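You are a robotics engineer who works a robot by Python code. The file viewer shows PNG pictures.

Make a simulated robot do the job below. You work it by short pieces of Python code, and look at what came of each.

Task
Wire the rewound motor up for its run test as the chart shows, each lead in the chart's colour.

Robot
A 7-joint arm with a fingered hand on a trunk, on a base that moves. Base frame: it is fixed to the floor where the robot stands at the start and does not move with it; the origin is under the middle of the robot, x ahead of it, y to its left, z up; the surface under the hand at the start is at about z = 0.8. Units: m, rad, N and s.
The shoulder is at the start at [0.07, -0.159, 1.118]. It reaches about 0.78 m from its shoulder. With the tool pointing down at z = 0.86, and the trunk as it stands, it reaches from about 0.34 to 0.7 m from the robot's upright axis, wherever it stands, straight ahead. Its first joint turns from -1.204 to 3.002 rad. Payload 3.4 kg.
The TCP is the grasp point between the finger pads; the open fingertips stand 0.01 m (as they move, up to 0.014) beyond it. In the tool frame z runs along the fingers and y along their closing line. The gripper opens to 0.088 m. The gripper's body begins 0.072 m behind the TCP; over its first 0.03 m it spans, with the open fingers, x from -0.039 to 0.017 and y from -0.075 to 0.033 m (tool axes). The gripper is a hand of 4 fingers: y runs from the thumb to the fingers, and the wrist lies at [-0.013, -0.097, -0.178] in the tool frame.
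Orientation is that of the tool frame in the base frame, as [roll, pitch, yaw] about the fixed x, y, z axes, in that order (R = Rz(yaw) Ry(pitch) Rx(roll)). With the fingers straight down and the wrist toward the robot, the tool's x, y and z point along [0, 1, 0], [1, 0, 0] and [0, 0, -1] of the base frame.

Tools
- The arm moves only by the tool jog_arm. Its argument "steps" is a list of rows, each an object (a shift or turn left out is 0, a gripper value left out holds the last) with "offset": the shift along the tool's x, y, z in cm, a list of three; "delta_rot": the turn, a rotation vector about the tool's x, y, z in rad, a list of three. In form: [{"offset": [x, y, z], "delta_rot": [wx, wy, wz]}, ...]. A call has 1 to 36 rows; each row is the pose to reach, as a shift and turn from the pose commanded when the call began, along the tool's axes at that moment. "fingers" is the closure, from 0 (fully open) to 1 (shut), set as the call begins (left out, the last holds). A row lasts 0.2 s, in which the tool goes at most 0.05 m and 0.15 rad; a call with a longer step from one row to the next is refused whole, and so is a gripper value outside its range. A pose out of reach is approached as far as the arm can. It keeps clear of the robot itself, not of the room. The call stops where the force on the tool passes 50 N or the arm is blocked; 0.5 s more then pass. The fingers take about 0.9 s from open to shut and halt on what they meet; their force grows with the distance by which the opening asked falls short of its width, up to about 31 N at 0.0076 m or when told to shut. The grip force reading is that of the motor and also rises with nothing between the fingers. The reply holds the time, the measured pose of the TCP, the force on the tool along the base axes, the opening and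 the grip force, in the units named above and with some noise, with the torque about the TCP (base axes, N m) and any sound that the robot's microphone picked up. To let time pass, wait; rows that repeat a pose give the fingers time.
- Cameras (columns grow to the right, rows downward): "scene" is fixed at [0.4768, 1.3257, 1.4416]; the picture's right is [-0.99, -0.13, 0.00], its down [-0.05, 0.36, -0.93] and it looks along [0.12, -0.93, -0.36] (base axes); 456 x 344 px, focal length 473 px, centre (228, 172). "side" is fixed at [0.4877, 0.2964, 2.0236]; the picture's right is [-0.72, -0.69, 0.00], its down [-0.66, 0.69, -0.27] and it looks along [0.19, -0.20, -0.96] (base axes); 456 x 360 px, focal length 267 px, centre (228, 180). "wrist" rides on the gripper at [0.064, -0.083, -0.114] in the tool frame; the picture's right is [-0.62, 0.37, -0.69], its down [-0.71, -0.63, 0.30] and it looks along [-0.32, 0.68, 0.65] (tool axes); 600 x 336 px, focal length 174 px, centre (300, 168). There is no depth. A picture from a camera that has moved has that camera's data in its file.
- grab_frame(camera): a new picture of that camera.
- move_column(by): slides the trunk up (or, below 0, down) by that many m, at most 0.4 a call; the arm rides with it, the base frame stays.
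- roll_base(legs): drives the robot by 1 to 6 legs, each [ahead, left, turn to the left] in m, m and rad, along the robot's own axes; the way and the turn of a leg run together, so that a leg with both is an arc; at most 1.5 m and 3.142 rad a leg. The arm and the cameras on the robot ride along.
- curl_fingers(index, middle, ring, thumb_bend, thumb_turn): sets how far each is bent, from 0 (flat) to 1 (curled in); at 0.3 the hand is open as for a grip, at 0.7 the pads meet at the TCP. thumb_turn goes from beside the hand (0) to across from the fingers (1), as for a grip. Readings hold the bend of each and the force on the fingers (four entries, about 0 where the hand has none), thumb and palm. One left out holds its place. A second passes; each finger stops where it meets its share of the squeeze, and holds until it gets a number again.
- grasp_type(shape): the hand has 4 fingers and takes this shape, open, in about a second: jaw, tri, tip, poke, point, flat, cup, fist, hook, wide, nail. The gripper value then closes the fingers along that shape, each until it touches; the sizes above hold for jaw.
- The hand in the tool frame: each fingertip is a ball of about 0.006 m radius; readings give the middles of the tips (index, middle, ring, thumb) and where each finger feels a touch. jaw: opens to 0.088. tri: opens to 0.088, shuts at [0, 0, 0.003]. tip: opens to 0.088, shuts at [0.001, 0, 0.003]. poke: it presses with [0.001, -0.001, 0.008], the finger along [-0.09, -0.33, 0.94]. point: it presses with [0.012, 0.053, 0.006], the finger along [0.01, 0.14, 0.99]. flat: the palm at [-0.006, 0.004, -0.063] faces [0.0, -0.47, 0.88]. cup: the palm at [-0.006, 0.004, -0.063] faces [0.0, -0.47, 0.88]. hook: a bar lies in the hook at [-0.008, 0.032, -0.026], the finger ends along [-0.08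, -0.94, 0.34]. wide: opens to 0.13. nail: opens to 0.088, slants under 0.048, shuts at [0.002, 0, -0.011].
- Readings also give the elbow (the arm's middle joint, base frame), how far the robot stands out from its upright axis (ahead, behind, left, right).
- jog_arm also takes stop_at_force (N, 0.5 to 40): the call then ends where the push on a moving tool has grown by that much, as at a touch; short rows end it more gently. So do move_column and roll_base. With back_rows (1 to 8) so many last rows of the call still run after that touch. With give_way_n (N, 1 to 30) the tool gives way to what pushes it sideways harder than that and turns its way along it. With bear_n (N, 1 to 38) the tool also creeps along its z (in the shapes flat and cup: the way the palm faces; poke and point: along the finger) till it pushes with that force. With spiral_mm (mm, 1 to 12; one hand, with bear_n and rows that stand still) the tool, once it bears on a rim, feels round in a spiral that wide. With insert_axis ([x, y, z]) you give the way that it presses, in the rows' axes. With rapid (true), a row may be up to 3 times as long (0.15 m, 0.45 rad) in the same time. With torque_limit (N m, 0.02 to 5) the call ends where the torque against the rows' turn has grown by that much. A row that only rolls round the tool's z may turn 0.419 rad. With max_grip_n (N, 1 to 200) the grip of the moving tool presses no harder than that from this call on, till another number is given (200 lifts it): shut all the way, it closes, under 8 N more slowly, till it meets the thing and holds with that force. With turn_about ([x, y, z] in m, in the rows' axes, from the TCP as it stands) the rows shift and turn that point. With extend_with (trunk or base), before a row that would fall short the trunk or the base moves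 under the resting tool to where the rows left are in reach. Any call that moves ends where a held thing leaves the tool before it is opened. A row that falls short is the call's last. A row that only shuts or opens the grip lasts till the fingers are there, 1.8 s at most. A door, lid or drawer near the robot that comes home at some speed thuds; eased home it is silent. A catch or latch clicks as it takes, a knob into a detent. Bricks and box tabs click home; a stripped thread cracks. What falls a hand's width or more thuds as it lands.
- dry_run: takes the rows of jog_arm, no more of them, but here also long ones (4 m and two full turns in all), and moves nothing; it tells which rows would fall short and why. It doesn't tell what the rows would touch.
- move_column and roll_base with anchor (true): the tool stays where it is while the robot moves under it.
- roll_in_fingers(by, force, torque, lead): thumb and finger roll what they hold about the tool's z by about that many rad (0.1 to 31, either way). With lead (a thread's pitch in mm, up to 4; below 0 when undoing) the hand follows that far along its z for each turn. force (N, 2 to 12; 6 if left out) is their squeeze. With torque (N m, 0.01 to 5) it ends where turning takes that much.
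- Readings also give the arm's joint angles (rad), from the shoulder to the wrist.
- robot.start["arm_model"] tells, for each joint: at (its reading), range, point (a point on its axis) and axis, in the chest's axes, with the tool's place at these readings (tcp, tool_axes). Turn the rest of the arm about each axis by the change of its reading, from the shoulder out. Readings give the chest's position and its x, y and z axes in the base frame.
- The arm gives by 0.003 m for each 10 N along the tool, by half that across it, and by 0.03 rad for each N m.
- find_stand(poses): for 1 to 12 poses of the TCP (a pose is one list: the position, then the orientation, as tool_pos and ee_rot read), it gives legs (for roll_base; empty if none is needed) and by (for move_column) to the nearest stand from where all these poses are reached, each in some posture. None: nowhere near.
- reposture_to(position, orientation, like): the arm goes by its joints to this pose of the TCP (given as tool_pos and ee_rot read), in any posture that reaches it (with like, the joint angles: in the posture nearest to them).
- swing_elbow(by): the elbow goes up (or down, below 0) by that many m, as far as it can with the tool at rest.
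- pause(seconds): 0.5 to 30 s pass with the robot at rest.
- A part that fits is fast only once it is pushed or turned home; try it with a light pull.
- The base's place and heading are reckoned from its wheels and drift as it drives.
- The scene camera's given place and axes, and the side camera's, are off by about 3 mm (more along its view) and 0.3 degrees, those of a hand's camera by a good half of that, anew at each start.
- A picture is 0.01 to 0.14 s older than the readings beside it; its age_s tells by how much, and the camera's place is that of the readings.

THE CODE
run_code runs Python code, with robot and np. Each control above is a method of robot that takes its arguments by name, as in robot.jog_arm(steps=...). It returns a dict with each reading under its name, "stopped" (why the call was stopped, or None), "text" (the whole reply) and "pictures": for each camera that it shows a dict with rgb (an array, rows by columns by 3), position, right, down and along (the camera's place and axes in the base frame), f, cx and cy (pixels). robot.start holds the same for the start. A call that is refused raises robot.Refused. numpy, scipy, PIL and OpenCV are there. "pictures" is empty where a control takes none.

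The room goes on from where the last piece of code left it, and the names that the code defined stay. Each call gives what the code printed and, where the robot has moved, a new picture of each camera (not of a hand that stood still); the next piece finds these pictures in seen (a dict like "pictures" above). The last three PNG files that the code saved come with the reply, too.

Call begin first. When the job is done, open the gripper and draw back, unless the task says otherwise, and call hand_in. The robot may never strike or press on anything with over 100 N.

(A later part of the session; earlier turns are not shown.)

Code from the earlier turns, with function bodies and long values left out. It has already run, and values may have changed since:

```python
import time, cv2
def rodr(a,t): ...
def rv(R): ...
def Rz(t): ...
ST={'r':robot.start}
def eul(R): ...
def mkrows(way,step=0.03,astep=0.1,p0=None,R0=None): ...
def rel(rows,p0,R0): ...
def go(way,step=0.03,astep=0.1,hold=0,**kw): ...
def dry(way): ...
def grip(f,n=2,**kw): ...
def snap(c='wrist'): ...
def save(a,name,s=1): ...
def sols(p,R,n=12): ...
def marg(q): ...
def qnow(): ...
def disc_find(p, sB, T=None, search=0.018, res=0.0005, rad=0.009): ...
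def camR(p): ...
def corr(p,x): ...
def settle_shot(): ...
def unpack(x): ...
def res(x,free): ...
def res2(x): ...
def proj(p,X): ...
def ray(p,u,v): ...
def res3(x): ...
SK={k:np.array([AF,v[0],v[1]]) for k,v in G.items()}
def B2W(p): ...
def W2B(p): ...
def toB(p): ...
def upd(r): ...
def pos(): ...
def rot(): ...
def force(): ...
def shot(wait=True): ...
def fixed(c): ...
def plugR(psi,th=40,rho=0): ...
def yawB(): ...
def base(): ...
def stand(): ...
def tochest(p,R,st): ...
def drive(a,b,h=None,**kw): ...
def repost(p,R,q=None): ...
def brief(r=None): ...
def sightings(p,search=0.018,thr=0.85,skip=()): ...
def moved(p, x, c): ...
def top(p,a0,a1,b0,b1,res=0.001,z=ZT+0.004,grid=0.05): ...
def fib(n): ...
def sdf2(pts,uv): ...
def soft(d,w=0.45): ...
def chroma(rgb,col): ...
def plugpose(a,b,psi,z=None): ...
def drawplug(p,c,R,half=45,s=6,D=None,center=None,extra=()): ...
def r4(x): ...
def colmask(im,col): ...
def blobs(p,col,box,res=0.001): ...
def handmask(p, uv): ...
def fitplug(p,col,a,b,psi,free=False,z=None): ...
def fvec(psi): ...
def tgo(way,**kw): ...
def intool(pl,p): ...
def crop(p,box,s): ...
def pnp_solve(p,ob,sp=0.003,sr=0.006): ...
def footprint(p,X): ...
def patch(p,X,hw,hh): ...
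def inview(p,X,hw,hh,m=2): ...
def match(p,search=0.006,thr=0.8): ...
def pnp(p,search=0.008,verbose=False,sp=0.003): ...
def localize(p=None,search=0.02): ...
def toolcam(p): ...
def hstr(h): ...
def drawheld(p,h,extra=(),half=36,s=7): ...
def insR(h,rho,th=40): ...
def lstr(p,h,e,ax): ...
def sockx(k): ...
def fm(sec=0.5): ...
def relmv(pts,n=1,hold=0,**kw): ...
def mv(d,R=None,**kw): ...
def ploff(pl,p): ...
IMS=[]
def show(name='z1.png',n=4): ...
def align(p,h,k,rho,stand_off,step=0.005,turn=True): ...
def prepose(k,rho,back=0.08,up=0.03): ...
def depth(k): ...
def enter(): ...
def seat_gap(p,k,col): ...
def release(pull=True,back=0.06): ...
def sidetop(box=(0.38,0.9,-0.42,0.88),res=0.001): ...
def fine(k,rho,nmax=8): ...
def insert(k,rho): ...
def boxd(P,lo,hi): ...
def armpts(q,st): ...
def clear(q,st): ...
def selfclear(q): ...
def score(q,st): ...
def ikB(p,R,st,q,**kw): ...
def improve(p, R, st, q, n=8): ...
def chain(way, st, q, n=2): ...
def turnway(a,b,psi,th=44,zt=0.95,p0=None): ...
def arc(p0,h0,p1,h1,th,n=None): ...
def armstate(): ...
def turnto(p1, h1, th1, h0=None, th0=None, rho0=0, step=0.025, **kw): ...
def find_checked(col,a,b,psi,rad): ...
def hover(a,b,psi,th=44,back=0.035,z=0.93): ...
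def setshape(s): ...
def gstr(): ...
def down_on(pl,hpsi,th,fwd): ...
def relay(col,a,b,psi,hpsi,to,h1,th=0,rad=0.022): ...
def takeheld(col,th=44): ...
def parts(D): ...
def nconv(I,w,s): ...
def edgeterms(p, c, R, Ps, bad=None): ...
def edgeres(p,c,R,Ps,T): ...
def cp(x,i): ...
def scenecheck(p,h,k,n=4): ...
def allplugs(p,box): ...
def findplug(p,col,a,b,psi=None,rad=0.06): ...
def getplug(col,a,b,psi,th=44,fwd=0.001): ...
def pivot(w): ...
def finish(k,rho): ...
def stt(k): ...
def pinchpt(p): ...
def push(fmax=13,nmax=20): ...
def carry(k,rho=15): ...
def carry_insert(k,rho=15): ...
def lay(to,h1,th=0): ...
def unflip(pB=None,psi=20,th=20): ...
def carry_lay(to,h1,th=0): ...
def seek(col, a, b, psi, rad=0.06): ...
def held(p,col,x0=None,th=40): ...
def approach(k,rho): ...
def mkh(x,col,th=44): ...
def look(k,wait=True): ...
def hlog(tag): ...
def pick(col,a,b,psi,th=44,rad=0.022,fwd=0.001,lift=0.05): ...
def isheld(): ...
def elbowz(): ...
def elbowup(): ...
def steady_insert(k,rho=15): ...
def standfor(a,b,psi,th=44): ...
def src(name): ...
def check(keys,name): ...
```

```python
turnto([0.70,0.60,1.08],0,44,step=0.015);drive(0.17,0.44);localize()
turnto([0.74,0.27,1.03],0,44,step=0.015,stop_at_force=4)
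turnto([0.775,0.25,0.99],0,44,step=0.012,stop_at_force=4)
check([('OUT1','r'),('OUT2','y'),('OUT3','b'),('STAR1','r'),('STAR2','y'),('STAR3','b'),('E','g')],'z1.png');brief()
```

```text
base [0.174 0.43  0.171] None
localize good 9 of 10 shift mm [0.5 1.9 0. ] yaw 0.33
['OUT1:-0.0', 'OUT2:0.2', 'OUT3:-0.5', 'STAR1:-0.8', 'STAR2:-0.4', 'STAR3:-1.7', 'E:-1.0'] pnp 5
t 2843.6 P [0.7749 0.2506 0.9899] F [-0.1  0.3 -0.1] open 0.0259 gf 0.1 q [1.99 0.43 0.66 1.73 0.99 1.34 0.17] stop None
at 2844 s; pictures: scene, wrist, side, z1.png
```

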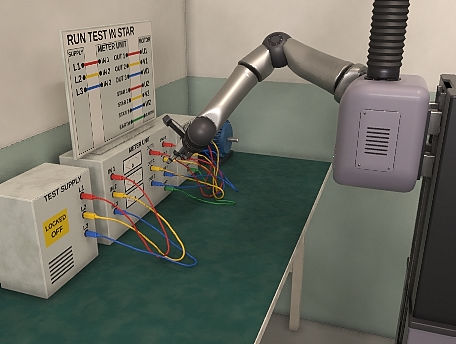

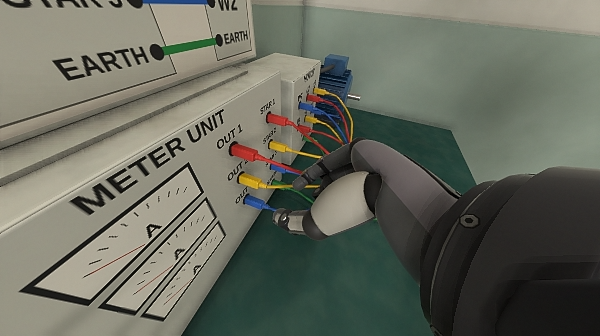

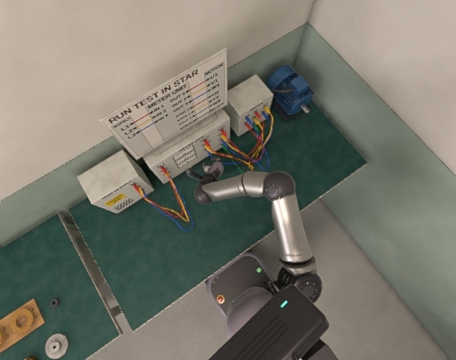

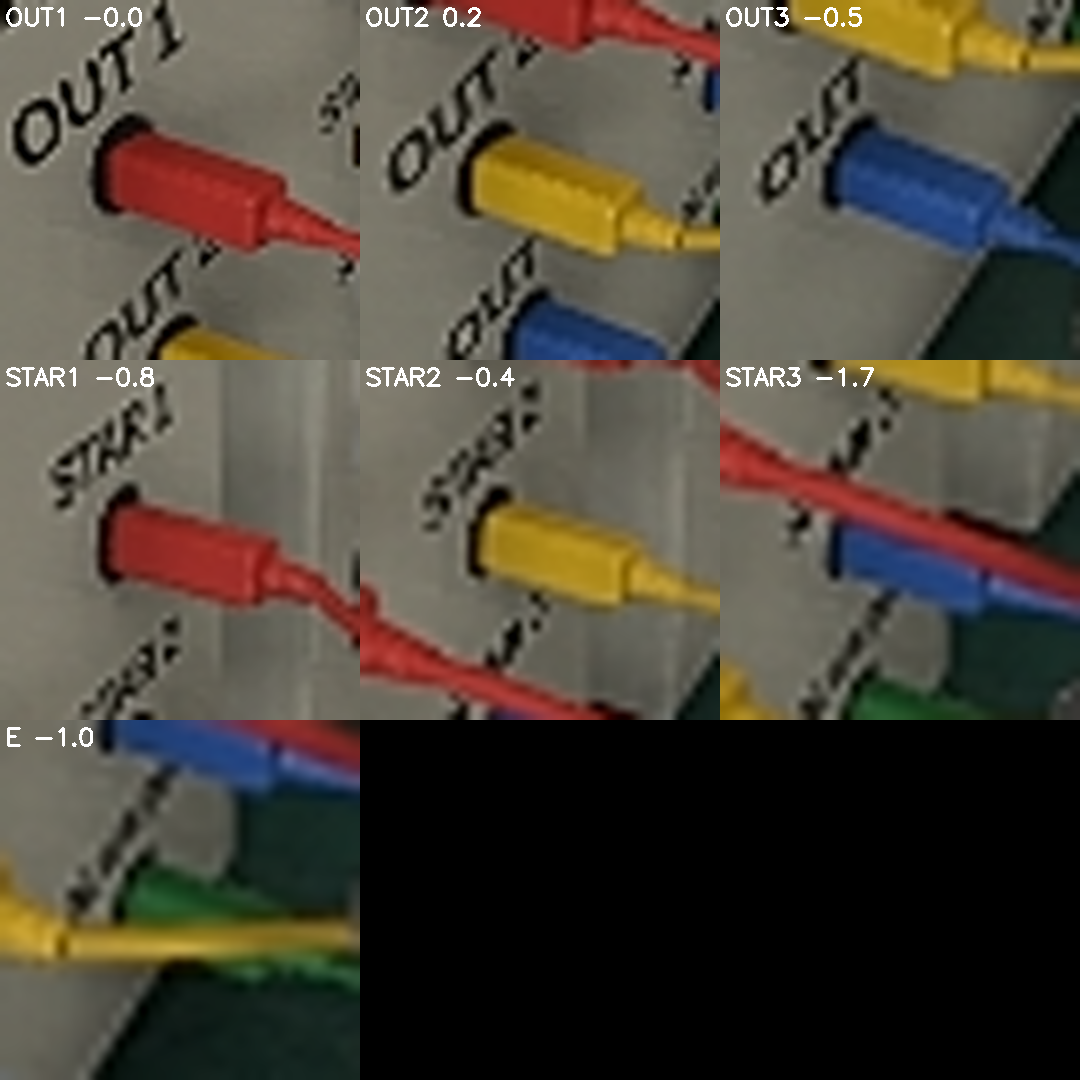

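```python
turnto([0.72,0.25,1.06],0,44,step=0.015);drive(0.15,0.25);localize()
turnto([0.70,-0.02,1.03],0,44,step=0.015,stop_at_force=4)
turnto([0.72,-0.03,0.995],0,44,step=0.012,stop_at_force=3)
check([('W2','b'),('U2','r'),('V2','y'),('U1','r'),('V1','y'),('W1','b'),('EM','g')],'z1.png');brief()
p=shot();save(crop(p,(150,60,400,260),5),'wrist_big.png')
```

```text
base [0.15  0.249 0.671] None
localize good 8 of 8 shift mm [-0.4  1.9  0.5] yaw 0.1
['W2:-0.4', 'U2:0.0', 'V2:0.1', 'U1:0.1', 'V1:0.4', 'W1:-2.0', 'EM:-0.4'] pnp 6
t 2854.8 P [ 0.7184 -0.0286  0.9952] F [-0.1  0.  -0.1] open 0.0259 gf 0.1 q [2.15 0.71 0.48 1.91 0.81 1.24 0.14] stop None
at 2855 s; pictures: scene, wrist, side, z1.png, wrist_big.png
```

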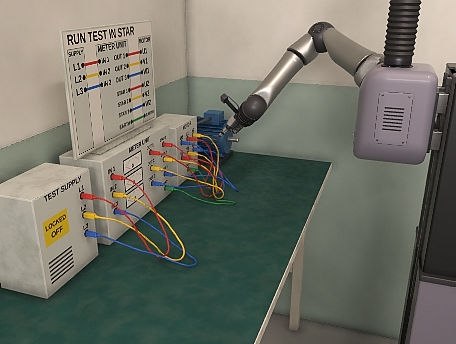

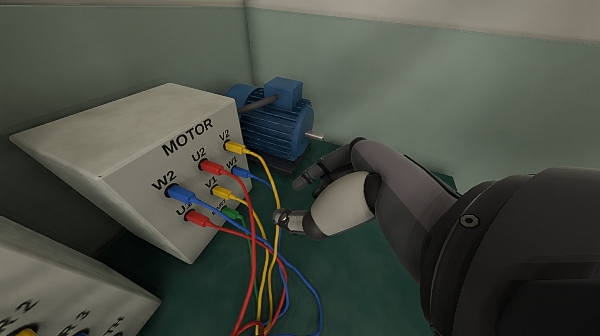

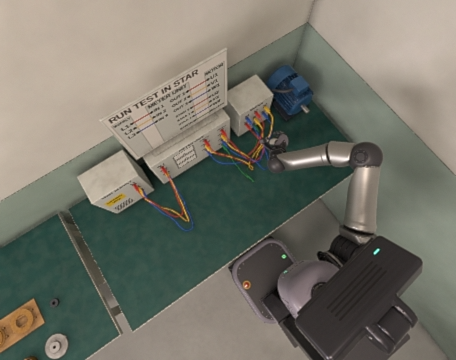

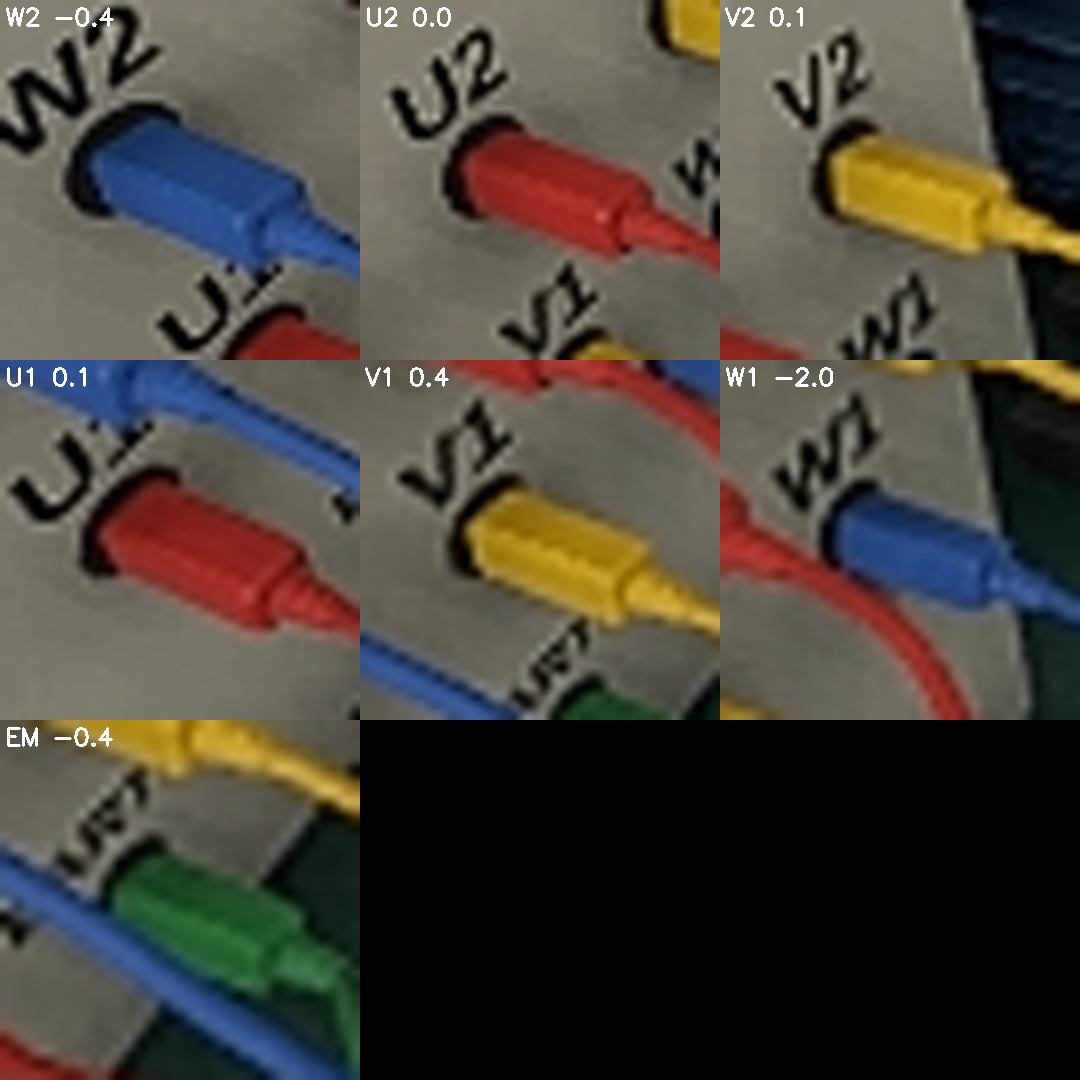

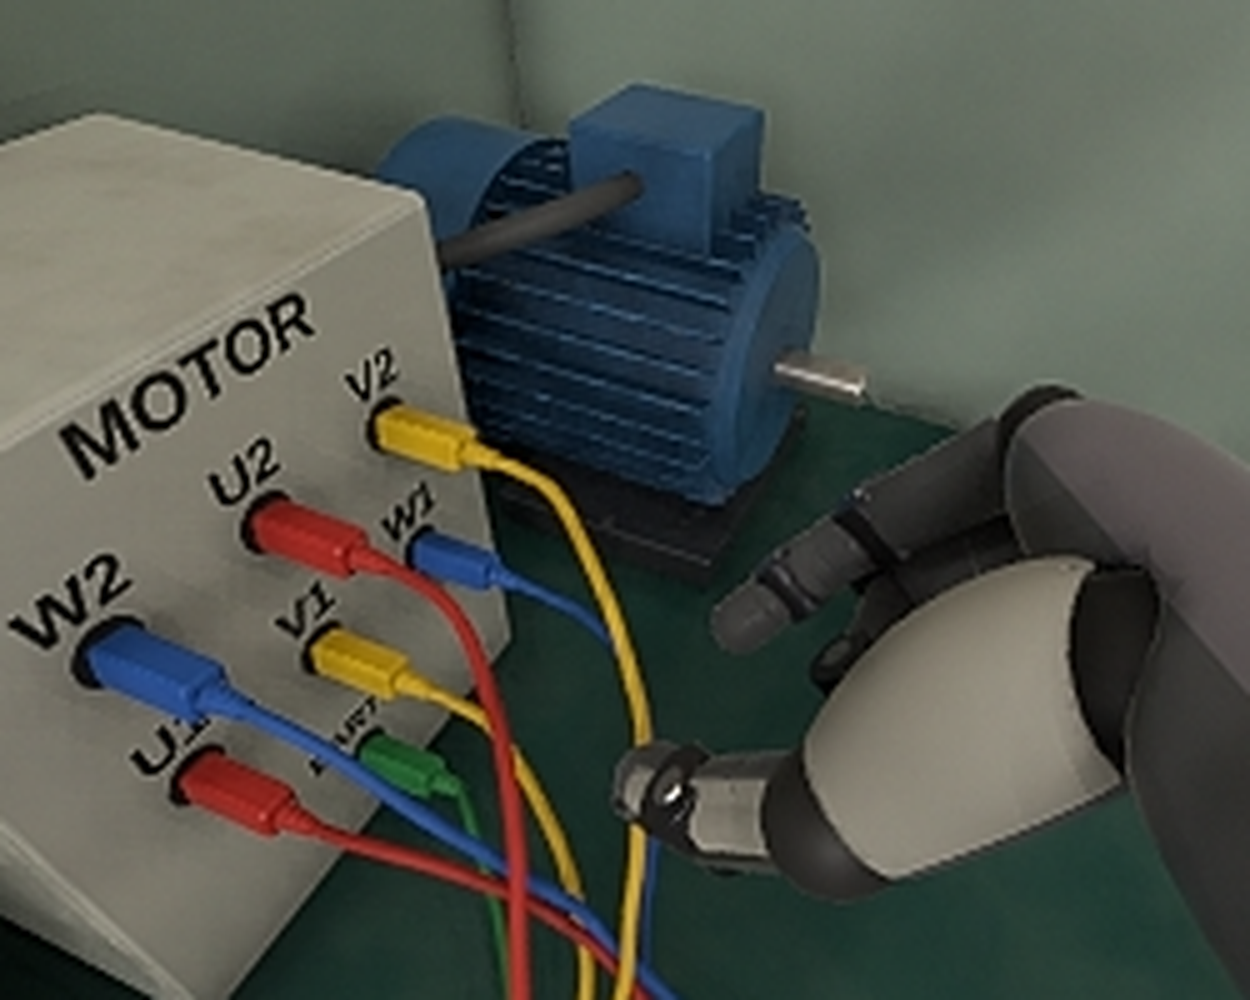

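```python
turnto([0.62,0.05,1.10],0,44,step=0.015);drive(0.0,0.40)
setshape('jaw');grip(0.0,3)
turnto([pos()[0]+0.05,0.22,1.12],45,60,step=0.02)
upd(robot.pause(seconds=3));p=shot();brief()
save(crop(p,(150,0,600,336),3),'wrist_big.png')
save(crop(fixed('scene'),(0,10,300,310),4),'scene_big.png')
```

```text
base [-0.003  0.405  1.172] None
t 2875.7 P [0.5232 0.221  1.1197] F [-0.  -0.3 -0.3] open 0.0806 gf 0.0 q [ 2.74  1.24  0.25  2.32  0.36  0.73 -0.29] stop None
at 2876 s; pictures: scene, wrist, side, wrist_big.png, scene_big.png
```

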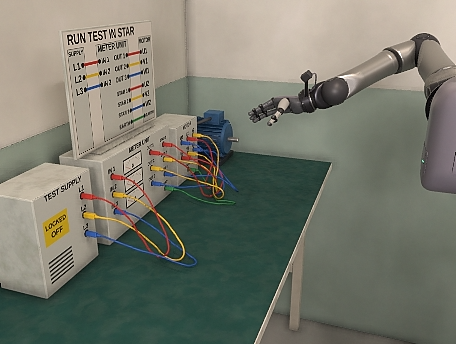

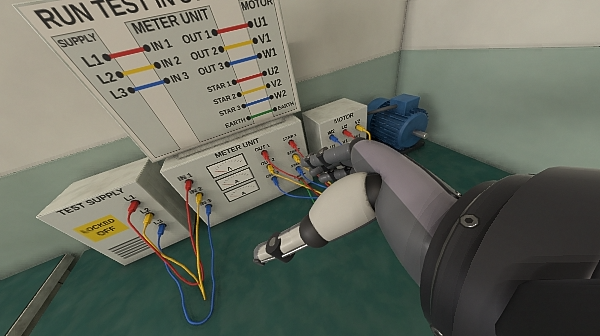

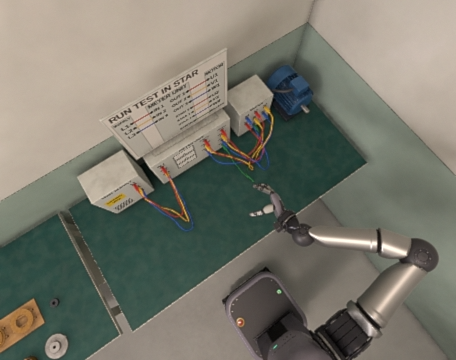

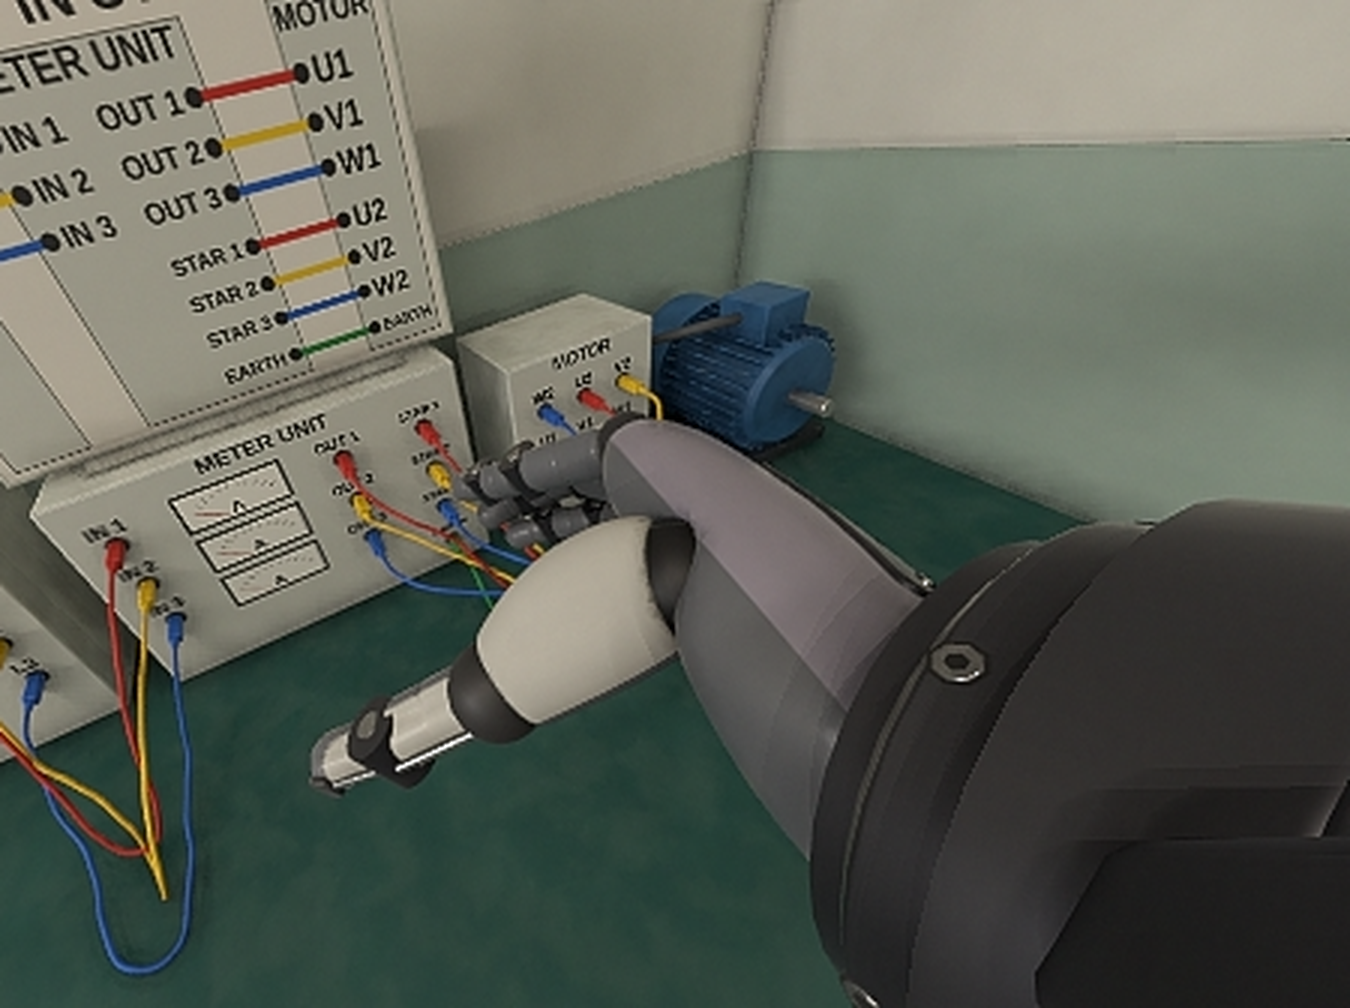

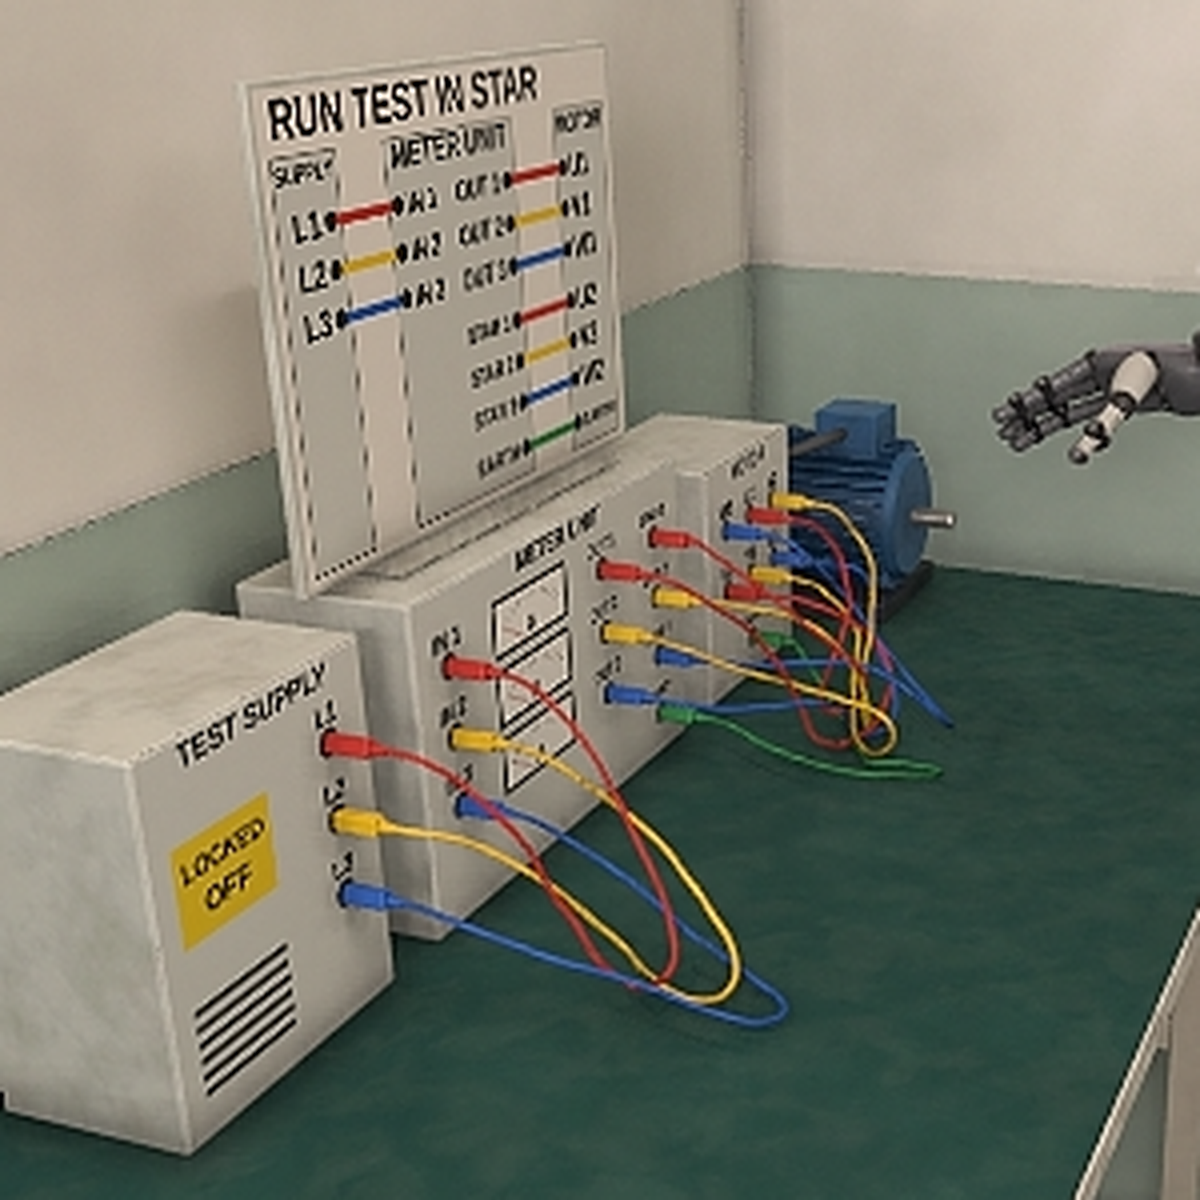

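Request:
hand_in()

```text
Handed in.
```

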